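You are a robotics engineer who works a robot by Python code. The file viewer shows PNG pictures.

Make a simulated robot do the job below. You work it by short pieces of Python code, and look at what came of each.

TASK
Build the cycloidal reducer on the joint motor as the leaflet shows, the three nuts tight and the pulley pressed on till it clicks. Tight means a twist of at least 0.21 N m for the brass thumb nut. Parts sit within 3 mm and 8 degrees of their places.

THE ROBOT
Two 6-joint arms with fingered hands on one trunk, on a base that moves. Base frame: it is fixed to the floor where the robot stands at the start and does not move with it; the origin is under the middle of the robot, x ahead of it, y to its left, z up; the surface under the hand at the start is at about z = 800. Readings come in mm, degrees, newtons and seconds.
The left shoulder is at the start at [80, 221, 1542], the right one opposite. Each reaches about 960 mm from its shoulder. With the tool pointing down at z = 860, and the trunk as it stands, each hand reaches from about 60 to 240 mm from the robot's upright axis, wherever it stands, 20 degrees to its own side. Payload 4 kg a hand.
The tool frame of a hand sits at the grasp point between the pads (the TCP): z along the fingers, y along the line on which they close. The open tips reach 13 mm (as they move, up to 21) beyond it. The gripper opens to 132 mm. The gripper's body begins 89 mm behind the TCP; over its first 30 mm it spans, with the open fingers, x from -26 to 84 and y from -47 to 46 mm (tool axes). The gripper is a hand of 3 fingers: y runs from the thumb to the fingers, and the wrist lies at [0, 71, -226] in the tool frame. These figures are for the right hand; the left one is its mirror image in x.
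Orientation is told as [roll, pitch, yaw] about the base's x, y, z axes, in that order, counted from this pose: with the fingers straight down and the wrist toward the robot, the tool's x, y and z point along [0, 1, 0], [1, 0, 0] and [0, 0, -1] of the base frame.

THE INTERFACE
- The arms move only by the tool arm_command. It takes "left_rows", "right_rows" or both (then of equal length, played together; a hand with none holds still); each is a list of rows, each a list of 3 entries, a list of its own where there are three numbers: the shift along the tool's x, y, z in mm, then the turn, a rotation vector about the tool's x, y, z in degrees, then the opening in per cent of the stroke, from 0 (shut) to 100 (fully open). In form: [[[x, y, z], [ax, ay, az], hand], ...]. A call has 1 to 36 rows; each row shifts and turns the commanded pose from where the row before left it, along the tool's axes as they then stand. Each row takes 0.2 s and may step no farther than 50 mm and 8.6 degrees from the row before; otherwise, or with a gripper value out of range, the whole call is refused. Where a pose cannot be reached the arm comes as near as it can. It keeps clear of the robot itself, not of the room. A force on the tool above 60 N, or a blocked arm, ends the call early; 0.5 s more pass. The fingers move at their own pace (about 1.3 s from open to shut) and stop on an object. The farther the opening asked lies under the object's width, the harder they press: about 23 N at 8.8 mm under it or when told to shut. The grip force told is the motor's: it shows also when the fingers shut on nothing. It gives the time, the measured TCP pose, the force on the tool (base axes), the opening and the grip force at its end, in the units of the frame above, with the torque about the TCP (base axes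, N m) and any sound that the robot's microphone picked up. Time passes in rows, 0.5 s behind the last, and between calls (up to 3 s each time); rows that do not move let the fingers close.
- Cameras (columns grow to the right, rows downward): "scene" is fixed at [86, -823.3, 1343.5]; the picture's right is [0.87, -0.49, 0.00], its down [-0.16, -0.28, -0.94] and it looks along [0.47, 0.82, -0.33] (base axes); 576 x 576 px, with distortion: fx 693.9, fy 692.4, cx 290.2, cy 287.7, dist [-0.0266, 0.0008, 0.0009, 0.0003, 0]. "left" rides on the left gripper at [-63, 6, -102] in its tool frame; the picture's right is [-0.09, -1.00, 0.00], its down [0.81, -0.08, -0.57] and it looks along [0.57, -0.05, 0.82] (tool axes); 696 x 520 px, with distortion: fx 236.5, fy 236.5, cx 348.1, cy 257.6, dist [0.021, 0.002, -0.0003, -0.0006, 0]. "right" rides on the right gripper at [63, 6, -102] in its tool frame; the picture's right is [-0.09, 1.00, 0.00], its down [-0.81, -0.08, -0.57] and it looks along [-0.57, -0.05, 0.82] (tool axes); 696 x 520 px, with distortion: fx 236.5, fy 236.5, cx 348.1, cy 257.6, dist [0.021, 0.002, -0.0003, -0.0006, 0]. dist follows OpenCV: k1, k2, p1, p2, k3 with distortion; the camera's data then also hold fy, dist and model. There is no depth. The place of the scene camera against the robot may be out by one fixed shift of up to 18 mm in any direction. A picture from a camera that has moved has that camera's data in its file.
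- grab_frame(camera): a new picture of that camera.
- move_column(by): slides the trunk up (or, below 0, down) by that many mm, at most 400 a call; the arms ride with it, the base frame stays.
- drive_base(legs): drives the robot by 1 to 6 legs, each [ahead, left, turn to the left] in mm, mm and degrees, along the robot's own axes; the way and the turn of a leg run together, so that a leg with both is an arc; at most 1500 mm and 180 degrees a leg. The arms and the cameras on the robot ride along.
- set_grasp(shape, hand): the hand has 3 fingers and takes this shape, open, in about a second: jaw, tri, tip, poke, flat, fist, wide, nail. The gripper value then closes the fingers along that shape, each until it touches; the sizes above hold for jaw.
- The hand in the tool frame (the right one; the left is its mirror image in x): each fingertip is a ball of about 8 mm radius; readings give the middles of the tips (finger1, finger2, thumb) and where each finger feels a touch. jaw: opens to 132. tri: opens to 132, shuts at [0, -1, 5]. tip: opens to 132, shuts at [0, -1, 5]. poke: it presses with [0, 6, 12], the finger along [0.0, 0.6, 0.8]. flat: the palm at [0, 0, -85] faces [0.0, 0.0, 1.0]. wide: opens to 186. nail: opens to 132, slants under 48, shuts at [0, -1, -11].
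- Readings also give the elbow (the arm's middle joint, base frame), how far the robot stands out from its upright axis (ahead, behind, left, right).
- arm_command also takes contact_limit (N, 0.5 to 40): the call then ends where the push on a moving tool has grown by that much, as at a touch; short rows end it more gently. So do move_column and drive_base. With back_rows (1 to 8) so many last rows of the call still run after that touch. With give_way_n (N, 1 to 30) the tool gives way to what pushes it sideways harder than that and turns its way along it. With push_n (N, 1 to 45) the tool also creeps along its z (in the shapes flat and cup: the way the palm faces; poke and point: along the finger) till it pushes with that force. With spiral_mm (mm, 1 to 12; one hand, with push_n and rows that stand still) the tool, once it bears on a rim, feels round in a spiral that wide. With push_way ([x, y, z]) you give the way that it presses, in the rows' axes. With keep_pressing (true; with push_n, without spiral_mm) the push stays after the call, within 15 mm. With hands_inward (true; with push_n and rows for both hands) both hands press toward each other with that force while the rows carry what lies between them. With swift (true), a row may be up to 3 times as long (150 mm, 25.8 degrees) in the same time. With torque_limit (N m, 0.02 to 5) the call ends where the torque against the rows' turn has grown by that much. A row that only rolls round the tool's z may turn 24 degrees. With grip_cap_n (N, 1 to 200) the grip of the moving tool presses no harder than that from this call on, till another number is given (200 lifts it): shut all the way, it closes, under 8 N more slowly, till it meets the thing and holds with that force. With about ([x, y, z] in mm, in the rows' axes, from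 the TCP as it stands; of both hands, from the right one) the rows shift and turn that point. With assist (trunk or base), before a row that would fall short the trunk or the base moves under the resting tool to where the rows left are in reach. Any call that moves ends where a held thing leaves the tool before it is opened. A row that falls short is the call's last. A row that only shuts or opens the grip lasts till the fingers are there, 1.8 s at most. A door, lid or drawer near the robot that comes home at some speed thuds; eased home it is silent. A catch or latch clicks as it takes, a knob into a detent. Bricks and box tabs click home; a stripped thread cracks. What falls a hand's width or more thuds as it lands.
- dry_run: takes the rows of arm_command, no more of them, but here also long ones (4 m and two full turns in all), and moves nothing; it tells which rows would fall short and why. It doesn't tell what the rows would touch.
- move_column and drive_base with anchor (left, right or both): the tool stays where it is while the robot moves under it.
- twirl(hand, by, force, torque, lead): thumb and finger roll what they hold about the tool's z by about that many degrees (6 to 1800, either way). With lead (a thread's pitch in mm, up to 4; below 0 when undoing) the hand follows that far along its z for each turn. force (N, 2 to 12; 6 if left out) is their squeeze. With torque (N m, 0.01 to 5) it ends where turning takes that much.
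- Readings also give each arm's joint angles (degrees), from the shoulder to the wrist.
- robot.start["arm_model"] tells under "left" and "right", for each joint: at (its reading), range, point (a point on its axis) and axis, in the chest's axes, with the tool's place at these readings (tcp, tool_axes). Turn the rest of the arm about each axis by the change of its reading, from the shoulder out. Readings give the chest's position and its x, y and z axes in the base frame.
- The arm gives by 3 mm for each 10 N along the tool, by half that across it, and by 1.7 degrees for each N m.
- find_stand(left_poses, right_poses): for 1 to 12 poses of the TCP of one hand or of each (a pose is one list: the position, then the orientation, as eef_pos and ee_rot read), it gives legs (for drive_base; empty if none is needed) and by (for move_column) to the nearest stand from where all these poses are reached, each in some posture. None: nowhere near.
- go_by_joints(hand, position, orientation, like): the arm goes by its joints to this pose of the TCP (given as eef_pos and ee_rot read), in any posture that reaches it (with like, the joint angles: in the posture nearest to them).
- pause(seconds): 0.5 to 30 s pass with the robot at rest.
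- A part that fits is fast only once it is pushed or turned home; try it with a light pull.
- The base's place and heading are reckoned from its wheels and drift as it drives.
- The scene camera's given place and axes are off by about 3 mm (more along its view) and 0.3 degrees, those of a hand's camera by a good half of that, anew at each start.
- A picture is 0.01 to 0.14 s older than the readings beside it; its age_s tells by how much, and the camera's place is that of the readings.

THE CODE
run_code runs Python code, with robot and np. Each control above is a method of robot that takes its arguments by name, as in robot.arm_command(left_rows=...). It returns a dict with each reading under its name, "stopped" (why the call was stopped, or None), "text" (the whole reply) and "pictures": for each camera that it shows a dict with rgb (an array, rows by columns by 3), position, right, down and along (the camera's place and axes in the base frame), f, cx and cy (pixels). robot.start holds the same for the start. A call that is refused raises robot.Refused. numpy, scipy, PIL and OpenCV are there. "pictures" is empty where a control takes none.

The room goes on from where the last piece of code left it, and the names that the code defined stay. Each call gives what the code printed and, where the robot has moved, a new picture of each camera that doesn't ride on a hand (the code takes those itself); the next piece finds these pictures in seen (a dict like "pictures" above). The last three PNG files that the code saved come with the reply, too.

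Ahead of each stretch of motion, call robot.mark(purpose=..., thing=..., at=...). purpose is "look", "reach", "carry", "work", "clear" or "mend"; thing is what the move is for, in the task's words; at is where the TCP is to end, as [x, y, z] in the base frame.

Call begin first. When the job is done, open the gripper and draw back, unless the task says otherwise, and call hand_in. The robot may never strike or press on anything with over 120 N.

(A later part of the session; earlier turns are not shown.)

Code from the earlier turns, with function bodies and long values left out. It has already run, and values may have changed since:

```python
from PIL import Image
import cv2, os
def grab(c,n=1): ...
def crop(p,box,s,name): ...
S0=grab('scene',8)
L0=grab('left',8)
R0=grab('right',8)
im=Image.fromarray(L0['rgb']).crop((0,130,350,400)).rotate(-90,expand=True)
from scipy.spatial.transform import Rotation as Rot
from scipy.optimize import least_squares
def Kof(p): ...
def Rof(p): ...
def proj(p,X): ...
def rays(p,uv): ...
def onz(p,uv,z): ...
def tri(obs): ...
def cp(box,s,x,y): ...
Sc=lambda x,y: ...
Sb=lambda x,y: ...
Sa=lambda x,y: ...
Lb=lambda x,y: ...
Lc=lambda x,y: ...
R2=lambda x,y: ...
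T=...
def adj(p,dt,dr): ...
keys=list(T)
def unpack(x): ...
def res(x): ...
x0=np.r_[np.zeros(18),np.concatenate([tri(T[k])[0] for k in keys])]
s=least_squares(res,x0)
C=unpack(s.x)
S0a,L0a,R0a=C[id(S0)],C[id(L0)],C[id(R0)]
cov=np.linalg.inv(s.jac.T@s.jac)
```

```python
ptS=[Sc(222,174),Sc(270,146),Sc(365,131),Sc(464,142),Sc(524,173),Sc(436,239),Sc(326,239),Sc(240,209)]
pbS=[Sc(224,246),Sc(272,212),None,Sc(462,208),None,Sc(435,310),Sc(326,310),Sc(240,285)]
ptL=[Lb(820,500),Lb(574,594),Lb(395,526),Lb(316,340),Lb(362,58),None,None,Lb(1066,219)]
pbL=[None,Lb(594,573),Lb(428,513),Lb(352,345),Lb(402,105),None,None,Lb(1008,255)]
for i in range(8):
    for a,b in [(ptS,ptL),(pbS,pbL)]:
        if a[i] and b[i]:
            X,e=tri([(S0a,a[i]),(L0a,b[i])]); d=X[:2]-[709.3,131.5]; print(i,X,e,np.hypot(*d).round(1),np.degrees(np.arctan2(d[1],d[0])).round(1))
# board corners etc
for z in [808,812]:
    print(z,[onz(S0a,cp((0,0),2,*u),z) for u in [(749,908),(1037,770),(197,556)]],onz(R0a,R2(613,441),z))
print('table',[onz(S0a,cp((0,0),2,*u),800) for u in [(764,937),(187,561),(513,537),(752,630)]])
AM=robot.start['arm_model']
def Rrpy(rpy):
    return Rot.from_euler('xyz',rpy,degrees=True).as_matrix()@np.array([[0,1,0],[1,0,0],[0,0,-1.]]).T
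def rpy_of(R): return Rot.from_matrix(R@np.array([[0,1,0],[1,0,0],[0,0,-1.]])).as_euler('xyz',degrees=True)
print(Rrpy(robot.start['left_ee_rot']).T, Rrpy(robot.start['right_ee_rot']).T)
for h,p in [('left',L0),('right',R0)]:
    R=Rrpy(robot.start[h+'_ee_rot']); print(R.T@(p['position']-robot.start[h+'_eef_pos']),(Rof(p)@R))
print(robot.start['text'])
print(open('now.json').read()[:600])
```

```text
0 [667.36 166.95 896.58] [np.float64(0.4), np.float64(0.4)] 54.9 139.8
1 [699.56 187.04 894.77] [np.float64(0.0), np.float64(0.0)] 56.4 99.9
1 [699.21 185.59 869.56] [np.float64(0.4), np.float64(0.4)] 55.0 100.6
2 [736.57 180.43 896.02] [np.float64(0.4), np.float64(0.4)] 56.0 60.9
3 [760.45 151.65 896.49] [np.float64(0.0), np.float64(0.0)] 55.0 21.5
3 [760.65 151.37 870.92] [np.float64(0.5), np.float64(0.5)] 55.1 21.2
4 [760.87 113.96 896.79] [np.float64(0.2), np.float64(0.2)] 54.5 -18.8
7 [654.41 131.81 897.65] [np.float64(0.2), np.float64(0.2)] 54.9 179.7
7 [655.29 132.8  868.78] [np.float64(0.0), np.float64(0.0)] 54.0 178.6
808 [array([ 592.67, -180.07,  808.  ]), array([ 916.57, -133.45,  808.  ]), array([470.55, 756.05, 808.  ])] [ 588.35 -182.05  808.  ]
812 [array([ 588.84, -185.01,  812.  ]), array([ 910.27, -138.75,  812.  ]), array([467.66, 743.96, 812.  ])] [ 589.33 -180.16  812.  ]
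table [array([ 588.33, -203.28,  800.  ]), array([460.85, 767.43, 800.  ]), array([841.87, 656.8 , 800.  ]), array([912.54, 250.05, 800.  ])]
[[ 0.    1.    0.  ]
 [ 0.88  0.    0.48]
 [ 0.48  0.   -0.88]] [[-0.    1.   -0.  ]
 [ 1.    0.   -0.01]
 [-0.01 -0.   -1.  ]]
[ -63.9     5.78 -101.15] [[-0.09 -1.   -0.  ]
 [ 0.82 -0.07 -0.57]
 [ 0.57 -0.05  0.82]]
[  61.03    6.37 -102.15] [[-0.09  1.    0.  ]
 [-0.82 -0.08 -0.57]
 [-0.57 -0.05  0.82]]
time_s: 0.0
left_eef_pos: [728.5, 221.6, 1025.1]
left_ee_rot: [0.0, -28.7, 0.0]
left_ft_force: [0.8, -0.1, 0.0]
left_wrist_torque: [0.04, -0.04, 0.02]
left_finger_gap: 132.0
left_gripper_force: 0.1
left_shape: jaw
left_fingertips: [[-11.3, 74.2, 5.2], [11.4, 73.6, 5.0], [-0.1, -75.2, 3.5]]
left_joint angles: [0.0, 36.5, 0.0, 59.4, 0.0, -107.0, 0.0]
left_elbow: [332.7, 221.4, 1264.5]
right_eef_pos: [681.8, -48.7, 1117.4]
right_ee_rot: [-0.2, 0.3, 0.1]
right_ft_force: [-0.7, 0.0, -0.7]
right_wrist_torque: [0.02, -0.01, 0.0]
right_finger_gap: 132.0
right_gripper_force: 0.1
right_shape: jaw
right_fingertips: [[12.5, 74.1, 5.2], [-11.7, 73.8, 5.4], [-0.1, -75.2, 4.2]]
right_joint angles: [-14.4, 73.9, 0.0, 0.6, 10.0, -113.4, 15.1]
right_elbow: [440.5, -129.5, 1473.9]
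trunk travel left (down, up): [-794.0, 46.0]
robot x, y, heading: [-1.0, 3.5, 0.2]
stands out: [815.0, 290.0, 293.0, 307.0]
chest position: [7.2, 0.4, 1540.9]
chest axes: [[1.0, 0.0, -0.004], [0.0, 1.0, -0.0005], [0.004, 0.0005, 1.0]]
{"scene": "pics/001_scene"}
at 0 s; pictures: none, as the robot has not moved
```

```python
P={k:s.x[18+3*i:21+3*i].copy() for i,k in enumerate(keys)}
for k,u,z in [('sl8',Sb(240,231),840),('sl9',Sb(210,208),840),('nut1',Sb(543,363),826),('nut2',Sb(326,305),826),('nut3s',Sb(745,93),826),('sl6s',Sb(939,158),840),('sl7s',Sb(883,120),840),
              ('knob1',Sb(436,226),840),('knob2',Sb(720,170),840),('knob3',Sb(449,108),840),('h1',Sb(333,201),824),('h2',Sb(638,267),824),('h3',Sb(637,137),824)]:
    P[k]=onz(S0a,u,z); print(k,P[k])
JI=[0,1,3,4,5,6]
def fk(h,q,full=False):
    m=AM[h]; R=np.eye(3); t=np.zeros(3); pts=[]
    for j,qq in zip(JI,q):
        a=np.array(m['axis'][j]); a=a/np.linalg.norm(a); p=np.array(m['point'][j])
        pts.append(R@p+t)
        Rj=Rot.from_rotvec(a*np.radians(qq-m['at'][j])).as_matrix()
        t=R@(p-Rj@p)+t; R=R@Rj
    X=R@np.array(m['tcp'])+t; RR=R@np.array(m['tool_axes']).T
    return (X,RR,pts) if full else (X,RR)
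def lims(h): 
    r=np.array([AM[h]['range'][j] for j in JI]); return r[:,0],r[:,1]
def ik(h,X,R,chest,head=0,q0=None):
    Rc=Rot.from_euler('z',head,degrees=True).as_matrix()
    Xc=Rc.T@(np.array(X)-chest); Rt=Rc.T@R; lo,hi=lims(h)
    def f(q):
        x,r=fk(h,q); return np.r_[x-Xc,np.degrees(Rot.from_matrix(r@Rt.T).as_rotvec())*4]
    if q0 is None: q0=[0,40,50,0,-90,0]
    s=least_squares(f,np.clip(q0,lo+1e-3,hi-1e-3),bounds=(lo,hi),xtol=1e-5,ftol=1e-5,max_nfev=40)
    return s.x,np.linalg.norm(s.fun)
import time; t=time.time()
for h in ['left','right']:
    for yaw in [-150,-90,-45,0,45,90,150]:
        best=None
        for j6 in [-100,100]:
            q,e=ik(h,[709,131,900],Rrpy([0,0,yaw]),np.array([230,230,1400]),0,[0,40,50,0,-90,j6])
            if best is None or e<best[1]: best=(q,e)
        print(h,yaw,best[0],round(best[1],1))
print(time.time()-t)
```

```text
sl8 [507.61 621.92 840.  ]
sl9 [506.13 654.33 840.  ]
nut1 [566.96 468.64 826.  ]
nut2 [520.69 564.97 826.  ]
nut3s [761.69 735.97 826.  ]
sl6s [772.94 573.08 840.  ]
sl7s [775.96 629.98 840.  ]
knob1 [572.94 591.08 840.  ]
knob2 [692.36 601.57 840.  ]
knob3 [629.92 733.35 840.  ]
h1 [564.2  686.99 824.  ]
h2 [637.47 553.32 824.  ]
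h3 [700.21 706.26 824.  ]
left -150 [ -45.96   18.62   88.96  -38.56  -94.89 -111.92] 0.0
left -90 [-42.97  27.85  70.44 146.25 115.   118.3 ] 50.2
left -45 [ -39.12   63.93    2.     -3.92 -114.77   -6.04] 49.4
left 0 [ -33.84   63.59    2.     22.05 -110.09   33.16] 57.8
left 45 [ -30.65   24.05   80.69   41.84 -110.54   88.93] 0.0
left 90 [-31.58  15.75  93.02  33.43 -85.99 126.16] 0.0
left 150 [ -39.62   11.4    99.04   -6.37  -71.12 -170.43] 0.0
right -150 [-14.27  -2.05 115.28  10.43 -74.78 165.08] 0.0
right -90 [  -7.3     5.86  106.12   40.75 -102.36  109.95] 0.0
right -45 [ -10.68    7.86   99.79   38.63 -115.     74.72] 52.3
right 0 [ -14.84   59.01    2.     10.14 -115.     15.74] 112.0
right 45 [ -18.41    3.76   99.97  -21.72 -115.    -39.34] 111.6
right 90 [ -24.68    8.89  100.28  -41.52 -115.    -84.15] 27.7
right 150 [ -24.74    1.48  111.36  -31.62  -87.64 -131.22] 0.0
1.652543544769287
at 0 s; pictures: none, as the robot has not moved
```

```python
from PIL import ImageDraw
def top(p,c,z,half,s,grid=None):
    # top view: up = +x, left = +y
    n=int(2*half*s); v,u=np.mgrid[0:n,0:n]
    X=np.c_[c[0]+half-(v.ravel()+.5)/s,c[1]+half-(u.ravel()+.5)/s,np.full(n*n,z)]
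    uv=proj(p,X).astype(np.float32).reshape(n,n,2)
    src=p['f32'] if 'f32' in p else p['rgb'].astype(np.float32)
    im=np.clip(cv2.remap(src,uv[...,0],uv[...,1],cv2.INTER_CUBIC),0,255).astype(np.uint8)
    im=Image.fromarray(im)
    if grid:
        d=ImageDraw.Draw(im)
        for x in np.arange(np.ceil((c[0]-half)/grid)*grid,c[0]+half,grid):
            vv=(c[0]+half-x)*s; d.line([(0,vv),(10,vv)],fill=(255,255,0)); d.text((12,vv-5),'%g'%x,fill=(255,255,0))
            for y in np.arange(np.ceil((c[1]-half)/grid)*grid,c[1]+half,grid):
                uu=(c[1]+half-y)*s; d.line([(uu-2,vv),(uu+2,vv)],fill=(0,255,255)); d.line([(uu,vv-2),(uu,vv+2)],fill=(0,255,255))
        for y in np.arange(np.ceil((c[1]-half)/grid)*grid,c[1]+half,grid):
            uu=(c[1]+half-y)*s; d.line([(uu,0),(uu,10)],fill=(255,255,0)); d.text((uu-8,12),'%g'%y,fill=(255,255,0))
    return im
def row(ims,name=None,ncol=None):
    ncol=ncol or len(ims); w=max(i.width for i in ims); h=max(i.height for i in ims); nr=-(-len(ims)//ncol)
    o=Image.new('RGB',(w*ncol,h*nr))
    for k,i in enumerate(ims): o.paste(i,(w*(k%ncol),h*(k//ncol)))
    if name: o.save(name)
    return o
row([top(L0a,P['shaft'],891.4,22,11,5),top(L0a,P['ocam'],823.5,22,11,5),top(L0a,P['bcam'],822,22,11,5),top(S0a,P['shaft'],891.4,22,11,5),top(S0a,P['ocam'],823.5,22,11,5),top(S0a,P['bcam'],822,22,11,5)],'a.png',3)
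row([top(R0a,P['bluedisc'],824,60,6,10),top(L0a,P['odisc'],821.5,60,6,10),top(R0a,P['bearing'],824.5,60,6,10),top(L0a,P['carrier'],838,60,6,10)],'b.png',2)
row([top(L0a,P['cover'],824,120,3,20),top(S0a,P['cover'],824,120,3,20)],'c.png')
```

```text
at 0 s; pictures: a.png, b.png, c.png
```

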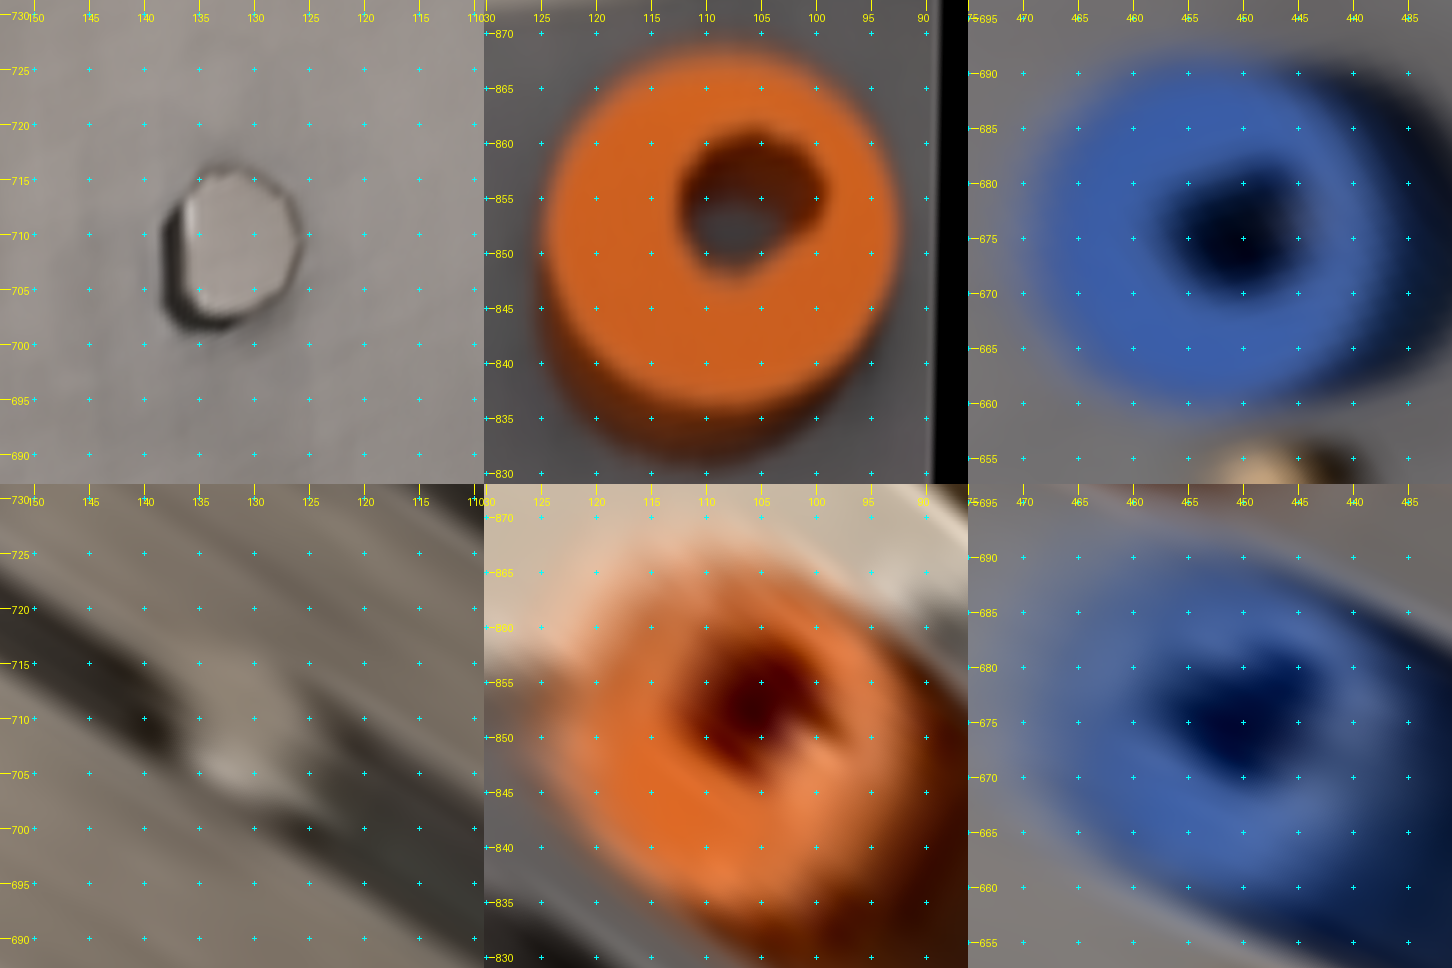

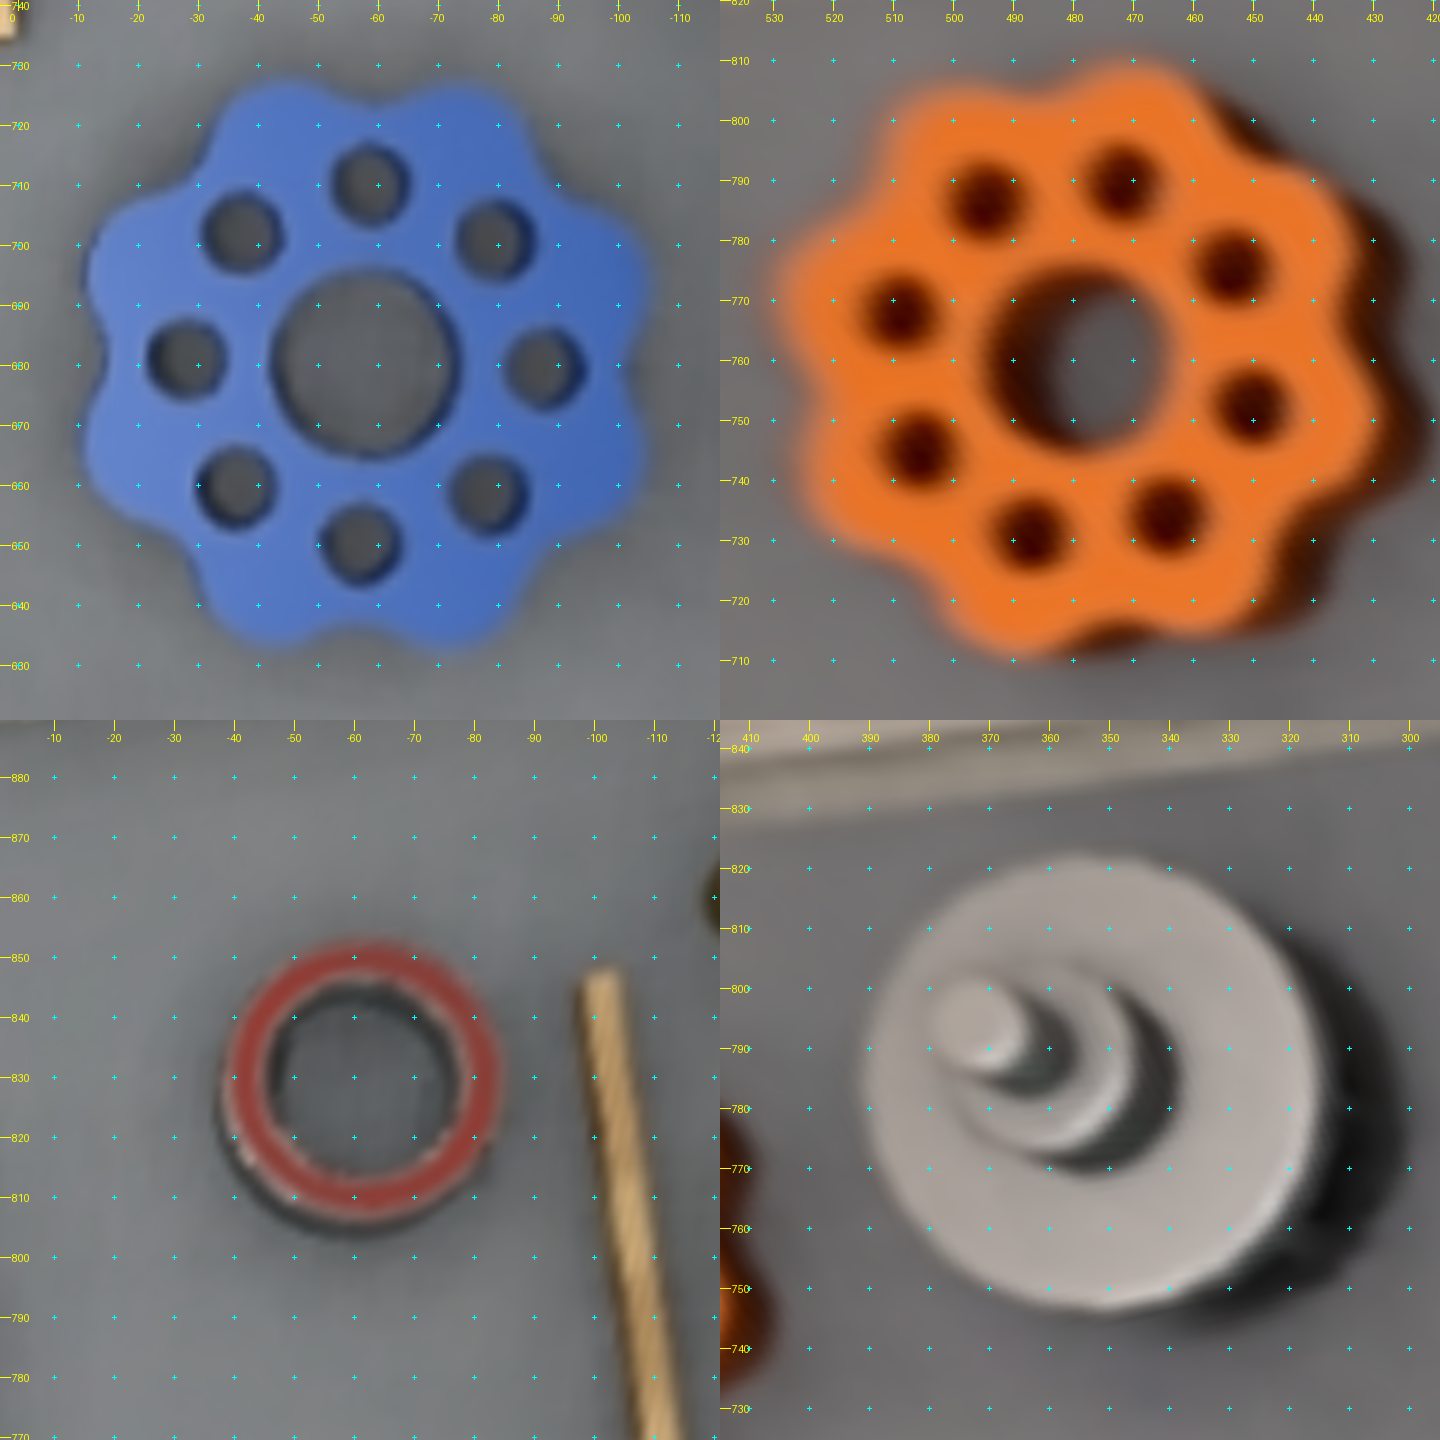

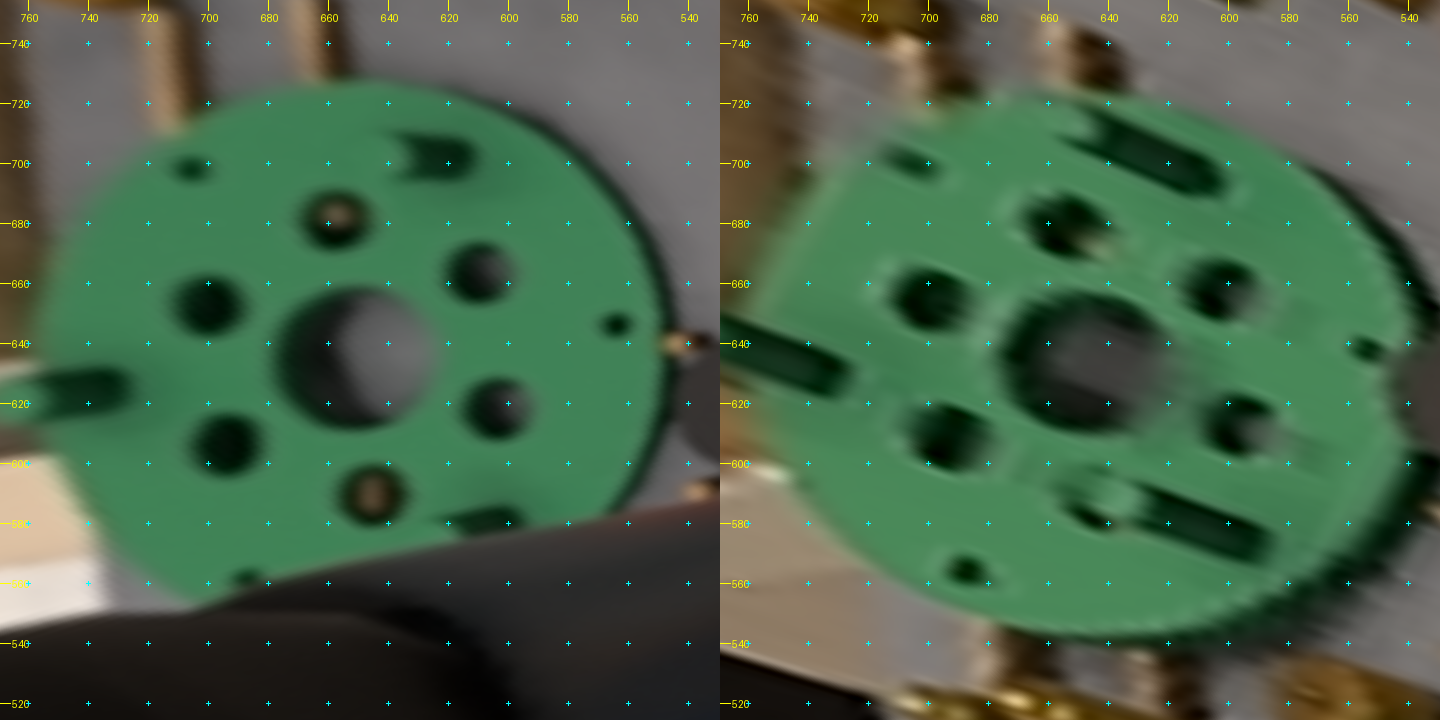

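```python
def nrm(v): v=np.array(v,float); return v/np.linalg.norm(v)
def rv(a,deg): return Rot.from_rotvec(nrm(a)*np.radians(deg)).as_matrix()
def sang(a,u,v):
    u=u-a*(a@u); v=v-a*(a@v); return np.degrees(np.arctan2(a@np.cross(u,v),u@v))
def wrap(a): return (a+180)%360-180
def aik(h,X,R,chest,head=0):
    m=AM[h]; A=[nrm(m['axis'][j]) for j in JI]; Pt=[np.array(m['point'][j]) for j in JI]; at=np.array([m['at'][j] for j in JI])
    Rc=rv([0,0,1],head); Xc=Rc.T@(np.array(X)-chest); Rt=Rc.T@R
    T0=np.array(m['tool_axes']).T; w_t=T0.T@(Pt[4]-np.array(m['tcp'])); W=Xc+Rt@w_t
    d1=sang(A[0],Pt[4]-Pt[1],W-Pt[1]); R1=rv(A[0],d1); Wl=R1.T@(W-Pt[1])
    u=Pt[2]-Pt[1]; f=Pt[4]-Pt[2]; D=np.linalg.norm(Wl); l1,l2=np.linalg.norm(u),np.linalg.norm(f)
    c=(D*D-l1*l1-l2*l2)/(2*l1*l2)
    if c>1: return []
    d3=np.degrees(np.arccos(c))-sang(A[2],u,f); R3=rv(A[2],d3)
    d2=sang(A[1],u+R3@f,Wl); R2_=rv(A[1],d2)
    Wm=(R1@R2_@R3).T@Rt@T0.T; t=Wm@A[5]
    a0=sang(A[4],A[3],A[5]); ang=np.degrees(np.arccos(np.clip(A[3]@t,-1,1))); out=[]
    for sg in (1,-1):
        d5=wrap(sg*ang-a0); R5=rv(A[4],d5); d4=sang(A[3],R5@A[5],t); R4=rv(A[3],d4)
        M=(R4@R5).T@Wm; d6=sang(A[5],A[4],M@A[4])
        out.append(wrap(at+np.array([d1,d2,d3,d4,d5,d6])))
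    return out
def margin(h,X,R,chest,head=0,flip=False):
    lo,hi=lims(h); best=(-999,None)
    for q in aik(h,X,R,chest,head):
        if q[4]>0 and not flip: continue
        mg=min((q-lo).min(),(hi-q).min())
        if mg>best[0]: best=(mg,q)
    return best
def yawmap(h,X,chest,head=0,mg=2):
    return ''.join(('#' if margin(h,X,Rrpy([0,0,y]),chest,head)[0]>mg else '.')+('|' if y%90==80 else '') for y in range(-180,180,10))
print(aik('left',[709,131,900],Rrpy([0,0,90]),np.array([230,230,1400])))
MC=np.array([709.3,131.5])
def show(chest,head):
    chest=np.array(chest,float); print('stand',chest,head)
    for h,ks in [('right',['sl1','sl2','sl4','sl5','ocam','bluedisc','motor','motorhi']),('left',['sl6','sl9','nut1','nut3','bcam','odisc','carrier','cover','motor','motorhi'])]:
        for k in ks:
            X={'motor':[*MC,880],'motorhi':[*MC,960]}.get(k) or [*P[k][:2],820]
            print(f'{h:6s}{k:9s}',yawmap(h,X,chest,head))
show([260,250,1400],8); show([300,270,1440],8)
```

```text
[array([ -31.59,   15.75,   93.04, -146.57,   85.98,  -53.82]), array([-31.59,  15.75,  93.04,  33.43, -85.99, 126.17])]
stand [ 260.  250. 1400.] 8
right sl1       #########|.........|.......##|########.|
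right sl2       ########.|.........|.....####|######.##|
right sl4       #########|##.......|....#####|#######.#|
right sl5       #..######|#####....|........#|#########|
right ocam      #.#######|####.....|........#|#########|
right bluedisc  #########|.........|......###|#######.#|
right motor     #..######|##.......|.........|..#######|
right motorhi   #..######|.........|.........|....#####|
left  sl6       #.#######|####.....|........#|#########|
left  sl9       ####.####|######...|.........|....#####|
left  nut1      .########|#........|........#|#########|
left  nut3      ###.#####|########.|........#|#########|
left  bcam      .########|##.......|........#|########.|
left  odisc     .########|###......|.......##|#########|
left  carrier   #########|##.......|.....####|#######..|
left  cover     ###.#####|#####....|.........|..#######|
left  motor     #######..|.........|....#####|#####.###|
left  motorhi   ######...|.........|.....####|####..###|
stand [ 300.  270. 1440.] 8
right sl1       #########|.........|.....####|#######.#|
right sl2       ########.|.........|...######|#####.###|
right sl4       #########|###......|...######|#######.#|
right sl5       #..######|#####....|.......##|#########|
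right ocam      ..#######|####.....|.......##|#########|
right bluedisc  #########|.........|.....####|#######.#|
right motor     #.#######|###......|.........|.########|
right motorhi   #..######|#........|.........|...######|
left  sl6       #.#######|#####....|.......##|#########|
left  sl9       ####.####|#######..|.........|...######|
left  nut1      #########|##.......|.......##|########.|
left  nut3      ###.#####|########.|........#|#########|
left  bcam      #########|##.......|......###|########.|
left  odisc     .########|###......|......###|#########|
left  carrier   #########|##.......|....#####|#######.#|
left  cover     ###.#####|#####....|.........|.########|
left  motor     ########.|.........|..#######|####..###|
left  motorhi   ######...|.........|....#####|####..###|
at 0 s; pictures: none, as the robot has not moved
```

```python
show([330,280,1470],8); show([330,280,1520],8); show([370,280,1500],8)
print([onz(R0a,R2(*u),z) for u,z in [((305,312),300),((215,132),300),((480,290),250),((330,35),250)]])
```

```text
stand [ 330.  280. 1470.] 8
right sl1       #########|#........|....#####|######.##|
right sl2       ########.|.........|..#######|#####.###|
right sl4       #########|####.....|.########|######..#|
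right sl5       #.#######|######...|.......##|#########|
right ocam      ..#######|#####....|......###|#########|
right bluedisc  #########|#........|....#####|######.##|
right motor     #.#######|###......|.........|#########|
right motorhi   #.#######|#........|.........|..#######|
left  sl6       #.#######|#####....|.......##|#########|
left  sl9       #####.###|########.|.........|..#######|
left  nut1      #########|##.......|.....####|########.|
left  nut3      ###.#####|#########|.......##|#########|
left  bcam      #########|##.......|.....####|########.|
left  odisc     .########|####.....|.....####|########.|
left  carrier   #########|###......|...######|#######.#|
left  cover     ###.#####|######...|.........|#########|
left  motor     ########.|.........|.########|####.####|
left  motorhi   ######...|.........|...######|####..###|
stand [ 330.  280. 1520.] 8
right sl1       #########|###......|..#######|######.##|
right sl2       #########|#........|#########|#####.###|
right sl4       #########|######..#|#########|######..#|
right sl5       #.#######|#########|#########|#########|
right ocam      ..#######|#########|#########|#########|
right bluedisc  #########|###......|..#######|######.##|
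right motor     #.#######|####.....|........#|#########|
right motorhi   #.#######|##.......|.........|.########|
left  sl6       #.#######|#########|#.#######|#########|
left  sl9       #####.###|#########|#........|#########|
left  nut1      #########|####.....|...######|########.|
left  nut3      ###.#####|#########|#########|#########|
left  bcam      #########|####.....|...######|########.|
left  odisc     .########|#######..|...######|#########|
left  carrier   #########|#########|#########|#######.#|
left  cover     ###.#####|########.|.......##|#########|
left  motor     #########|#########|#########|####.####|
left  motorhi   #######..|.........|..#######|####.####|
stand [ 370.  280. 1500.] 8
right sl1       #########|#........|..#######|#########|
right sl2       #########|.........|.########|####.####|
right sl4       #########|#####....|#########|######.##|
right sl5       #..######|#######..|......###|#########|
right ocam      #.#######|######...|.....####|#########|
right bluedisc  #########|#........|..#######|######.##|
right motor     #.#######|####.....|.........|#########|
right motorhi   #..######|##.......|.........|..#######|
left  sl6       #.#######|######...|......###|#########|
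left  sl9       ######.##|#########|#........|..#######|
left  nut1      #########|###......|....#####|#########|
left  nut3      ###.#####|#########|#......##|#########|
left  bcam      #########|###......|....#####|########.|
left  odisc     .########|####.....|.....####|########.|
left  carrier   #########|####.....|..#######|#######.#|
left  cover     ###.#####|########.|.........|#########|
left  motor     ########.|.........|#########|####.####|
left  motorhi   ######...|.........|...######|###..####|
[array([ -37.17, -122.08,  300.  ]), array([-21.19, 123.5 , 300.  ]), array([ 266.08, -118.7 ,  250.  ]), array([176.41, 218.19, 250.  ])]
at 0 s; pictures: none, as the robot has not moved
```

```python
show([342,280,1541],0)
print('desk',onz(S0a,cp((0,0),2,195,1062),0),onz(S0a,cp((0,0),2,283,1105),0))
from scipy.spatial.transform import Slerp
ST={k:v for k,v in robot.start.items()}
CMD={h:(np.array(ST[h+'_eef_pos'],float),Rrpy(ST[h+'_ee_rot'])) for h in ['left','right']}
OP={'left':100.,'right':100.}
LOG=[]
def meas(h): return np.array(ST[h+'_eef_pos'],float),Rrpy(ST[h+'_ee_rot'])
def sync(h=None):
    for k in ([h] if h else ['left','right']): CMD[k]=meas(k)
def upd(r):
    for k,v in r.items():
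        if k!='pictures': ST[k]=v
    LOG.append({k:v for k,v in r.items() if k!='pictures'}); return r
def brief(hs=('left','right')):
    for h in ([hs] if isinstance(hs,str) else hs):
        X,R=meas(h); print(h,'pos',X,'rot',ST[h+'_ee_rot'],'d(cmd)',X-CMD[h][0],np.degrees(Rot.from_matrix(R@CMD[h][1].T).as_rotvec()),'F',ST[h+'_ft_force'],'T',ST[h+'_wrist_torque'],'gap',ST[h+'_finger_gap'],'grip',ST[h+'_gripper_force'])
    print('t',ST['time_s'],'stopped',ST['stopped'],'chest',ST['chest position'])
def Y(yaw): return Rrpy([0,0,yaw])
def yaw_of(R): return np.degrees(np.arctan2(R[1,1],R[0,1]))
def dense(h,wps,blend=30):
    # waypoints (X,R,opening); corners rounded by 'blend' mm
    pts=[(CMD[h][0],CMD[h][1],OP[h])]
    for w in wps:
        w=list(w)+[None]*(3-len(w))
        X=np.array(w[0],float) if w[0] is not None else pts[-1][0]
        R=pts[-1][1] if w[1] is None else (Y(w[1]) if np.isscalar(w[1]) else w[1])
        pts.append((X,R,pts[-1][2] if w[2] is None else w[2]))
    Xs=np.array([p[0] for p in pts]); L=np.linalg.norm(np.diff(Xs,axis=0),axis=1)
    sl=Slerp(np.arange(len(pts)),Rot.from_matrix([p[1] for p in pts]))
    u=np.linspace(0,len(pts)-1,200*(len(pts)-1)+1)
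    X=np.c_[[np.interp(u,np.arange(len(pts)),Xs[:,k]) for k in range(3)]].T
    for i in range(1,len(pts)-1):
        b=min(blend,L[i-1]*.5,L[i]*.5)
        if b<0.5: continue
        ua,ub=i-b/L[i-1],i+b/L[i]; A=Xs[i]+(Xs[i-1]-Xs[i])*b/L[i-1]; B=Xs[i]+(Xs[i+1]-Xs[i])*b/L[i]
        m=(u>ua)&(u<ub); t=np.where(u[m]<i,.5*(u[m]-ua)/(i-ua),.5+.5*(u[m]-i)/(ub-i))[:,None]
        X[m]=(1-t)**2*A+2*t*(1-t)*Xs[i]+t*t*B
    return X,sl(u),np.interp(u,np.arange(len(pts)),[p[2] for p in pts])
def cost(D,v,w):
    X,R,O=D; a=np.degrees((R[1:]*R[:-1].inv()).magnitude())
    return np.r_[0,np.cumsum(np.maximum(np.maximum(np.linalg.norm(np.diff(X,axis=0),axis=1)/v,a/w),np.abs(np.diff(O))/16)+1e-9)]
def ease(n):
    if n<4: return np.arange(1,n+1)/n
    w=np.ones(n); w[0]=.55; w[-1]=.35; w[-2]=.75; return np.cumsum(w)/w.sum()
def plan(paths,v=42,w=8.2,blend=30,nmin=1):
    D={h:dense(h,p,blend) for h,p in paths.items()}; C={h:cost(D[h],v,w) for h in D}
    N={}
    for h in D:
        c=C[h][-1]; n=max(nmin,int(np.ceil(c-1e-4)))
        while c*np.diff(np.r_[0,ease(n)]).max()>1.001: n+=1
        N[h]=n
    n=max(N.values()); out={}
    for h in D:
        X,R,O=D[h]; idx=np.interp(ease(n)*C[h][-1],C[h],np.arange(len(X))); sl=Slerp(np.arange(len(X)),R)
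        out[h]=[(np.array([np.interp(i,np.arange(len(X)),X[:,k]) for k in range(3)]),sl(min(i,len(X)-1)).as_matrix(),float(np.interp(i,np.arange(len(X)),O))) for i in idx]
    return out
def torows(h,poses):
    X,R=CMD[h]; rows=[]
    for X2,R2_,o in poses:
        rows.append([[float(x) for x in R.T@(X2-X)],[float(x) for x in np.degrees(Rot.from_matrix(R.T@R2_).as_rotvec())],float(np.clip(o,0,100))]); X,R=X2,R2_
    return rows
def check(pl,chest=None,head=None):
    chest=np.array(ST['chest position']) if chest is None else chest
    head=np.degrees(np.arctan2(ST['chest axes'][0][1],ST['chest axes'][0][0])) if head is None else head
    for h,ps in pl.items():
        ms=[margin(h,X,R,chest,head) for X,R,o in ps]
        print(h,len(ps),'margins',[int(m[0]) for m in ms],'end q',ms[-1][1])
def dry(pl): print(robot.dry_run(**{h+'_rows':torows(h,ps) for h,ps in pl.items()})['text'])
def run(pl,quiet=False,**kw):
    n=len(next(iter(pl.values())))
    for a in range(0,n,36):
        r=upd(robot.arm_command(**{h+'_rows':torows(h,ps[a:a+36]) for h,ps in pl.items()},**kw))
        for h,ps in pl.items():
            e=ps[a:a+36][-1]; OP[h]=e[2]; CMD[h]=(e[0],e[1])
            if r['stopped'] or 'push_n' in kw or 'give_way_n' in kw: sync(h)
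        if r['stopped']: break
    if not quiet: brief(list(pl))
    return r
def extra(r):
    known=('time_s','left_','right_','trunk travel','robot x','stands out','chest ')
    for l in r['text'].split('\n'):
        if not l.startswith(known): print('  >',l)
DR=np.array([335,280,0.])
pl=plan({'left':[([640,235,1060],Rrpy([0,-20,25]),40),(np.array([775,577,975])-DR,100,28)],'right':[([640,-110,1105],-25,40),(np.array([807,-138,975])-DR,-115,28)]},blend=60)
check(pl); dry(pl)
```

```text
stand [ 342.  280. 1541.] 0
right sl1       #########|#####....|.########|#######.#|
right sl2       #########|###.....#|#########|#####.###|
right sl4       #########|#........|....#####|#######.#|
right sl5       #.#######|#########|#########|#########|
right ocam      #.#######|#########|#########|#########|
right bluedisc  #########|####.....|.########|#######.#|
right motor     #.#######|#####....|........#|#########|
right motorhi   #..######|###......|.........|.########|
left  sl6       #.#######|#########|#########|#########|
left  sl9       ######.##|#########|####.....|#########|
left  nut1      #########|######...|.########|########.|
left  nut3      ####.####|#########|#########|#########|
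left  bcam      #########|######...|..#######|########.|
left  odisc     .########|########.|..#######|#########|
left  carrier   #########|#########|#########|#######.#|
left  cover     #########|#########|#......##|#########|
left  motor     #########|###...###|#########|####.####|
left  motorhi   #######..|.........|..#######|####.####|
desk [427.5 890.    0. ] [509.79 739.31   0.  ]
left 17 margins [5, 1, -3, -6, -9, -10, -9, -9, -7, -6, -4, -2, 0, 2, 4, 6, 7] end q [  22.93   -0.84  102.71   41.01 -107.53   88.  ]
right 17 margins [-11, -15, -17, -18, -18, -17, -15, -13, -11, -8, -6, -3, 0, 3, 6, 9, 10] end q [  35.97    9.76   90.1    40.57 -104.73   88.12]
left hand would fall short: row 3, 4, 5, 6, 7 (row 3: joint 5 at its end (1 is at the shoulder); short by 17.0 mm and 4.0 degrees; another posture of the arm reaches the last pose; with assist the robot looks for a place from which the rows are in reach)
right hand would fall short: row 1, 2, 3, 4, 5, 6, 7, 9, 12, 13, 14, 15, 16, 17 (row 1: joint 3, 5 at its end (1 is at the shoulder); short by 9.0 mm and 3.0 degrees; another posture of the arm reaches the last pose; with assist the robot looks for a place from which the rows are in reach)
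left fingertips at the last pose, as now bent (base frame): [[437.0, 371.0, 971.0], [414.0, 367.0, 971.0], [451.0, 222.0, 972.0]]
right fingertips at the last pose, as now bent (base frame): [[447.0, -491.0, 970.0], [425.0, -481.0, 970.0], [500.0, -351.0, 972.0]]
at 0 s; pictures: scene
```

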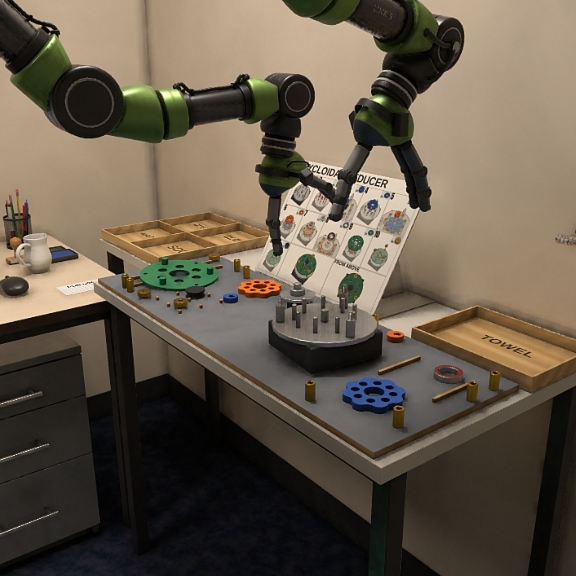

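```python
def chest_now():
    return np.array(ST['chest position'],float),np.degrees(np.arctan2(ST['chest axes'][0][1],ST['chest axes'][0][0]))
def jpath(h,X,R,o,n=8):
    ch,hd=chest_now(); Rc=rv([0,0,1],hd)
    R=Y(R) if np.isscalar(R) else R
    qa=np.array([ST[h+'_joint angles'][j] for j in JI]); qb=margin(h,X,R,ch,hd)[1]
    def F(q): x,r=fk(h,q); return Rc@x+ch,Rc@r
    xa,ra=F(qa); ea=CMD[h][0]-xa; er=Rot.from_matrix(CMD[h][1]@ra.T).as_rotvec(); out=[]
    for t in np.arange(1,n+1)/n:
        x,r=F(qa+(qb-qa)*t); out.append((x+ea*(1-t),Rot.from_rotvec(er*(1-t)).as_matrix()@r,OP[h]+(o-OP[h])*min(1,t*2)))
    out[-1]=(np.array(X,float),R,o); return out
pl=plan({'left':jpath('left',np.array([775,577,975])-DR,105,30),'right':jpath('right',np.array([807,-138,975])-DR,-115,30)},blend=20)
check(pl); dry(pl)
for h in pl: print(h,np.array([p[0] for p in pl[h]])[::3])
```

```text
left 16 margins [8, 8, 8, 9, 9, 9, 9, 9, 9, 9, 9, 9, 10, 10, 10, 10] end q [  23.1    -1.75  103.71   41.03 -104.49   91.76]
right 16 margins [-999, -999, -999, -999, 5, 5, 5, 6, 6, 7, 7, 8, 8, 9, 9, 10] end q [  35.97    9.76   90.1    40.57 -104.73   88.12]
every row is in reach
left fingertips at the last pose, as now bent (base frame): [[431.0, 371.0, 971.0], [408.0, 365.0, 971.0], [458.0, 224.0, 972.0]]
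right fingertips at the last pose, as now bent (base frame): [[448.0, -491.0, 970.0], [426.0, -481.0, 970.0], [500.0, -351.0, 971.0]]
left [[ 721.99  229.91 1020.87]
 [ 680.53  271.86  999.15]
 [ 624.9   302.25  981.58]
 [ 559.4   316.25  970.37]
 [ 489.15  311.22  968.81]
 [ 440.    297.    975.  ]]
right [[ 687.92  -67.36 1106.93]
 [ 706.08 -171.15 1053.17]
 [ 681.55 -270.96 1010.75]
 [ 622.5  -352.75  981.77]
 [ 537.99 -403.42  970.72]
 [ 472.   -418.    975.  ]]
at 0 s; pictures: scene
```

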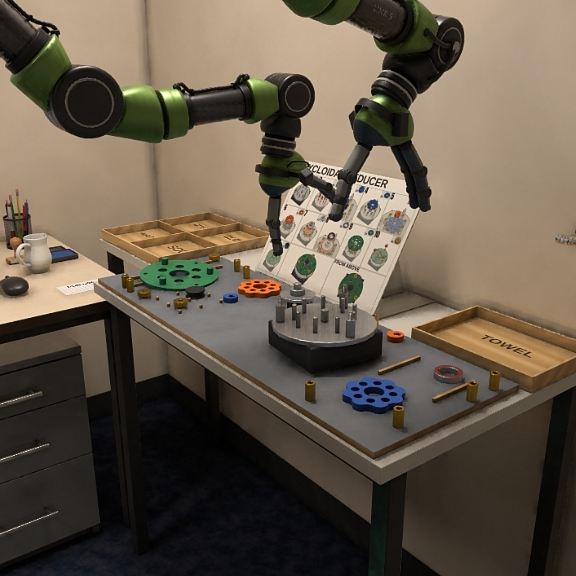

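```python
robot.mark(purpose='reach',thing='brass rollers (hands to their working pose before driving up)',at=[440,297,975])
try:
    upd(robot.set_grasp(shape='tip',hand='both'))
except robot.Refused as e:
    print(e)
    for h in ['left','right']: upd(robot.set_grasp(shape='tip',hand=h))
print(ST['left_shape'],ST['left_fingertips'],ST['right_shape'],ST['right_fingertips'])
r=run(pl); print(r['text'])
S1=grab('scene',8); L1=grab('left',3); R1=grab('right',3)
crop(S1,(245,150,435,330),7,'a.png'); crop(L1,(0,0,696,520),2,'b.png'); crop(R1,(0,0,696,520),2,'c.png')
```

```text
no such shape or hand
tip [[-11.3, 74.2, 5.2], [11.4, 73.6, 5.0], [-0.1, -75.2, 3.5]] tip [[12.5, 74.1, 5.2], [-11.7, 73.8, 5.4], [-0.1, -75.2, 4.2]]
left pos [437.2 296.2 976. ] rot [0.1, 0.1, 104.9] d(cmd) [-2.8 -0.8  1. ] [-0.12  0.07 -0.1 ] F [0.8, 0.8, 0.5] T [-0.02, 0.0, 0.0] gap 40.4 grip 0.1
right pos [ 466.9 -419.7  973.5] rot [0.0, 0.3, -115.2] d(cmd) [-5.1 -1.7 -1.5] [ 0.27 -0.13 -0.2 ] F [-0.2, -0.1, -0.7] T [-0.02, -0.03, 0.0] gap 39.6 grip 0.1
t 6.3 stopped None chest [3.3, -0.4, 1540.6]
time_s: 6.3
left_eef_pos: [437.2, 296.2, 976.0]
left_ee_rot: [0.1, 0.1, 104.9]
left_ft_force: [0.8, 0.8, 0.5]
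left_wrist_torque: [-0.02, 0.0, 0.0]
left_finger_gap: 40.4
left_gripper_force: 0.1
left_shape: tip
left_fingertips: [[-12.5, 28.4, 4.9], [11.7, 27.8, 5.5], [0.3, -29.1, 3.7]]
left_joint angles: [23.1, -1.9, 0.0, 104.5, 41.3, -104.8, 91.9]
left_elbow: [102.6, 228.9, 1164.5]
right_eef_pos: [466.9, -419.7, 973.5]
right_ee_rot: [0.0, 0.3, -115.2]
right_ft_force: [-0.2, -0.1, -0.7]
right_wrist_torque: [-0.02, -0.03, 0.0]
right_finger_gap: 39.6
right_gripper_force: 0.1
right_shape: tip
right_fingertips: [[12.3, 27.8, 4.7], [-11.9, 28.0, 4.9], [0.3, -27.9, 3.6]]
right_joint angles: [36.6, 9.2, 0.0, 91.2, 41.1, -105.2, 88.1]
right_elbow: [161.0, -280.7, 1178.2]
left joints allow a turn about the tool's z of: [10.0, -80.0]
right joints allow a turn about the tool's z of: [80.0, -10.0]
trunk travel left (down, up): [-794.0, 46.0]
robot x, y, heading: [-1.0, 3.5, 0.2]
stands out: [548.0, 290.0, 427.0, 550.0]
chest position: [3.3, -0.4, 1540.6]
chest axes: [[1.0, 0.0, -0.0018], [0.0, 1.0, 0.0003], [0.0018, -0.0003, 1.0]]
at 6 s; pictures: scene, a.png, b.png, c.png
```

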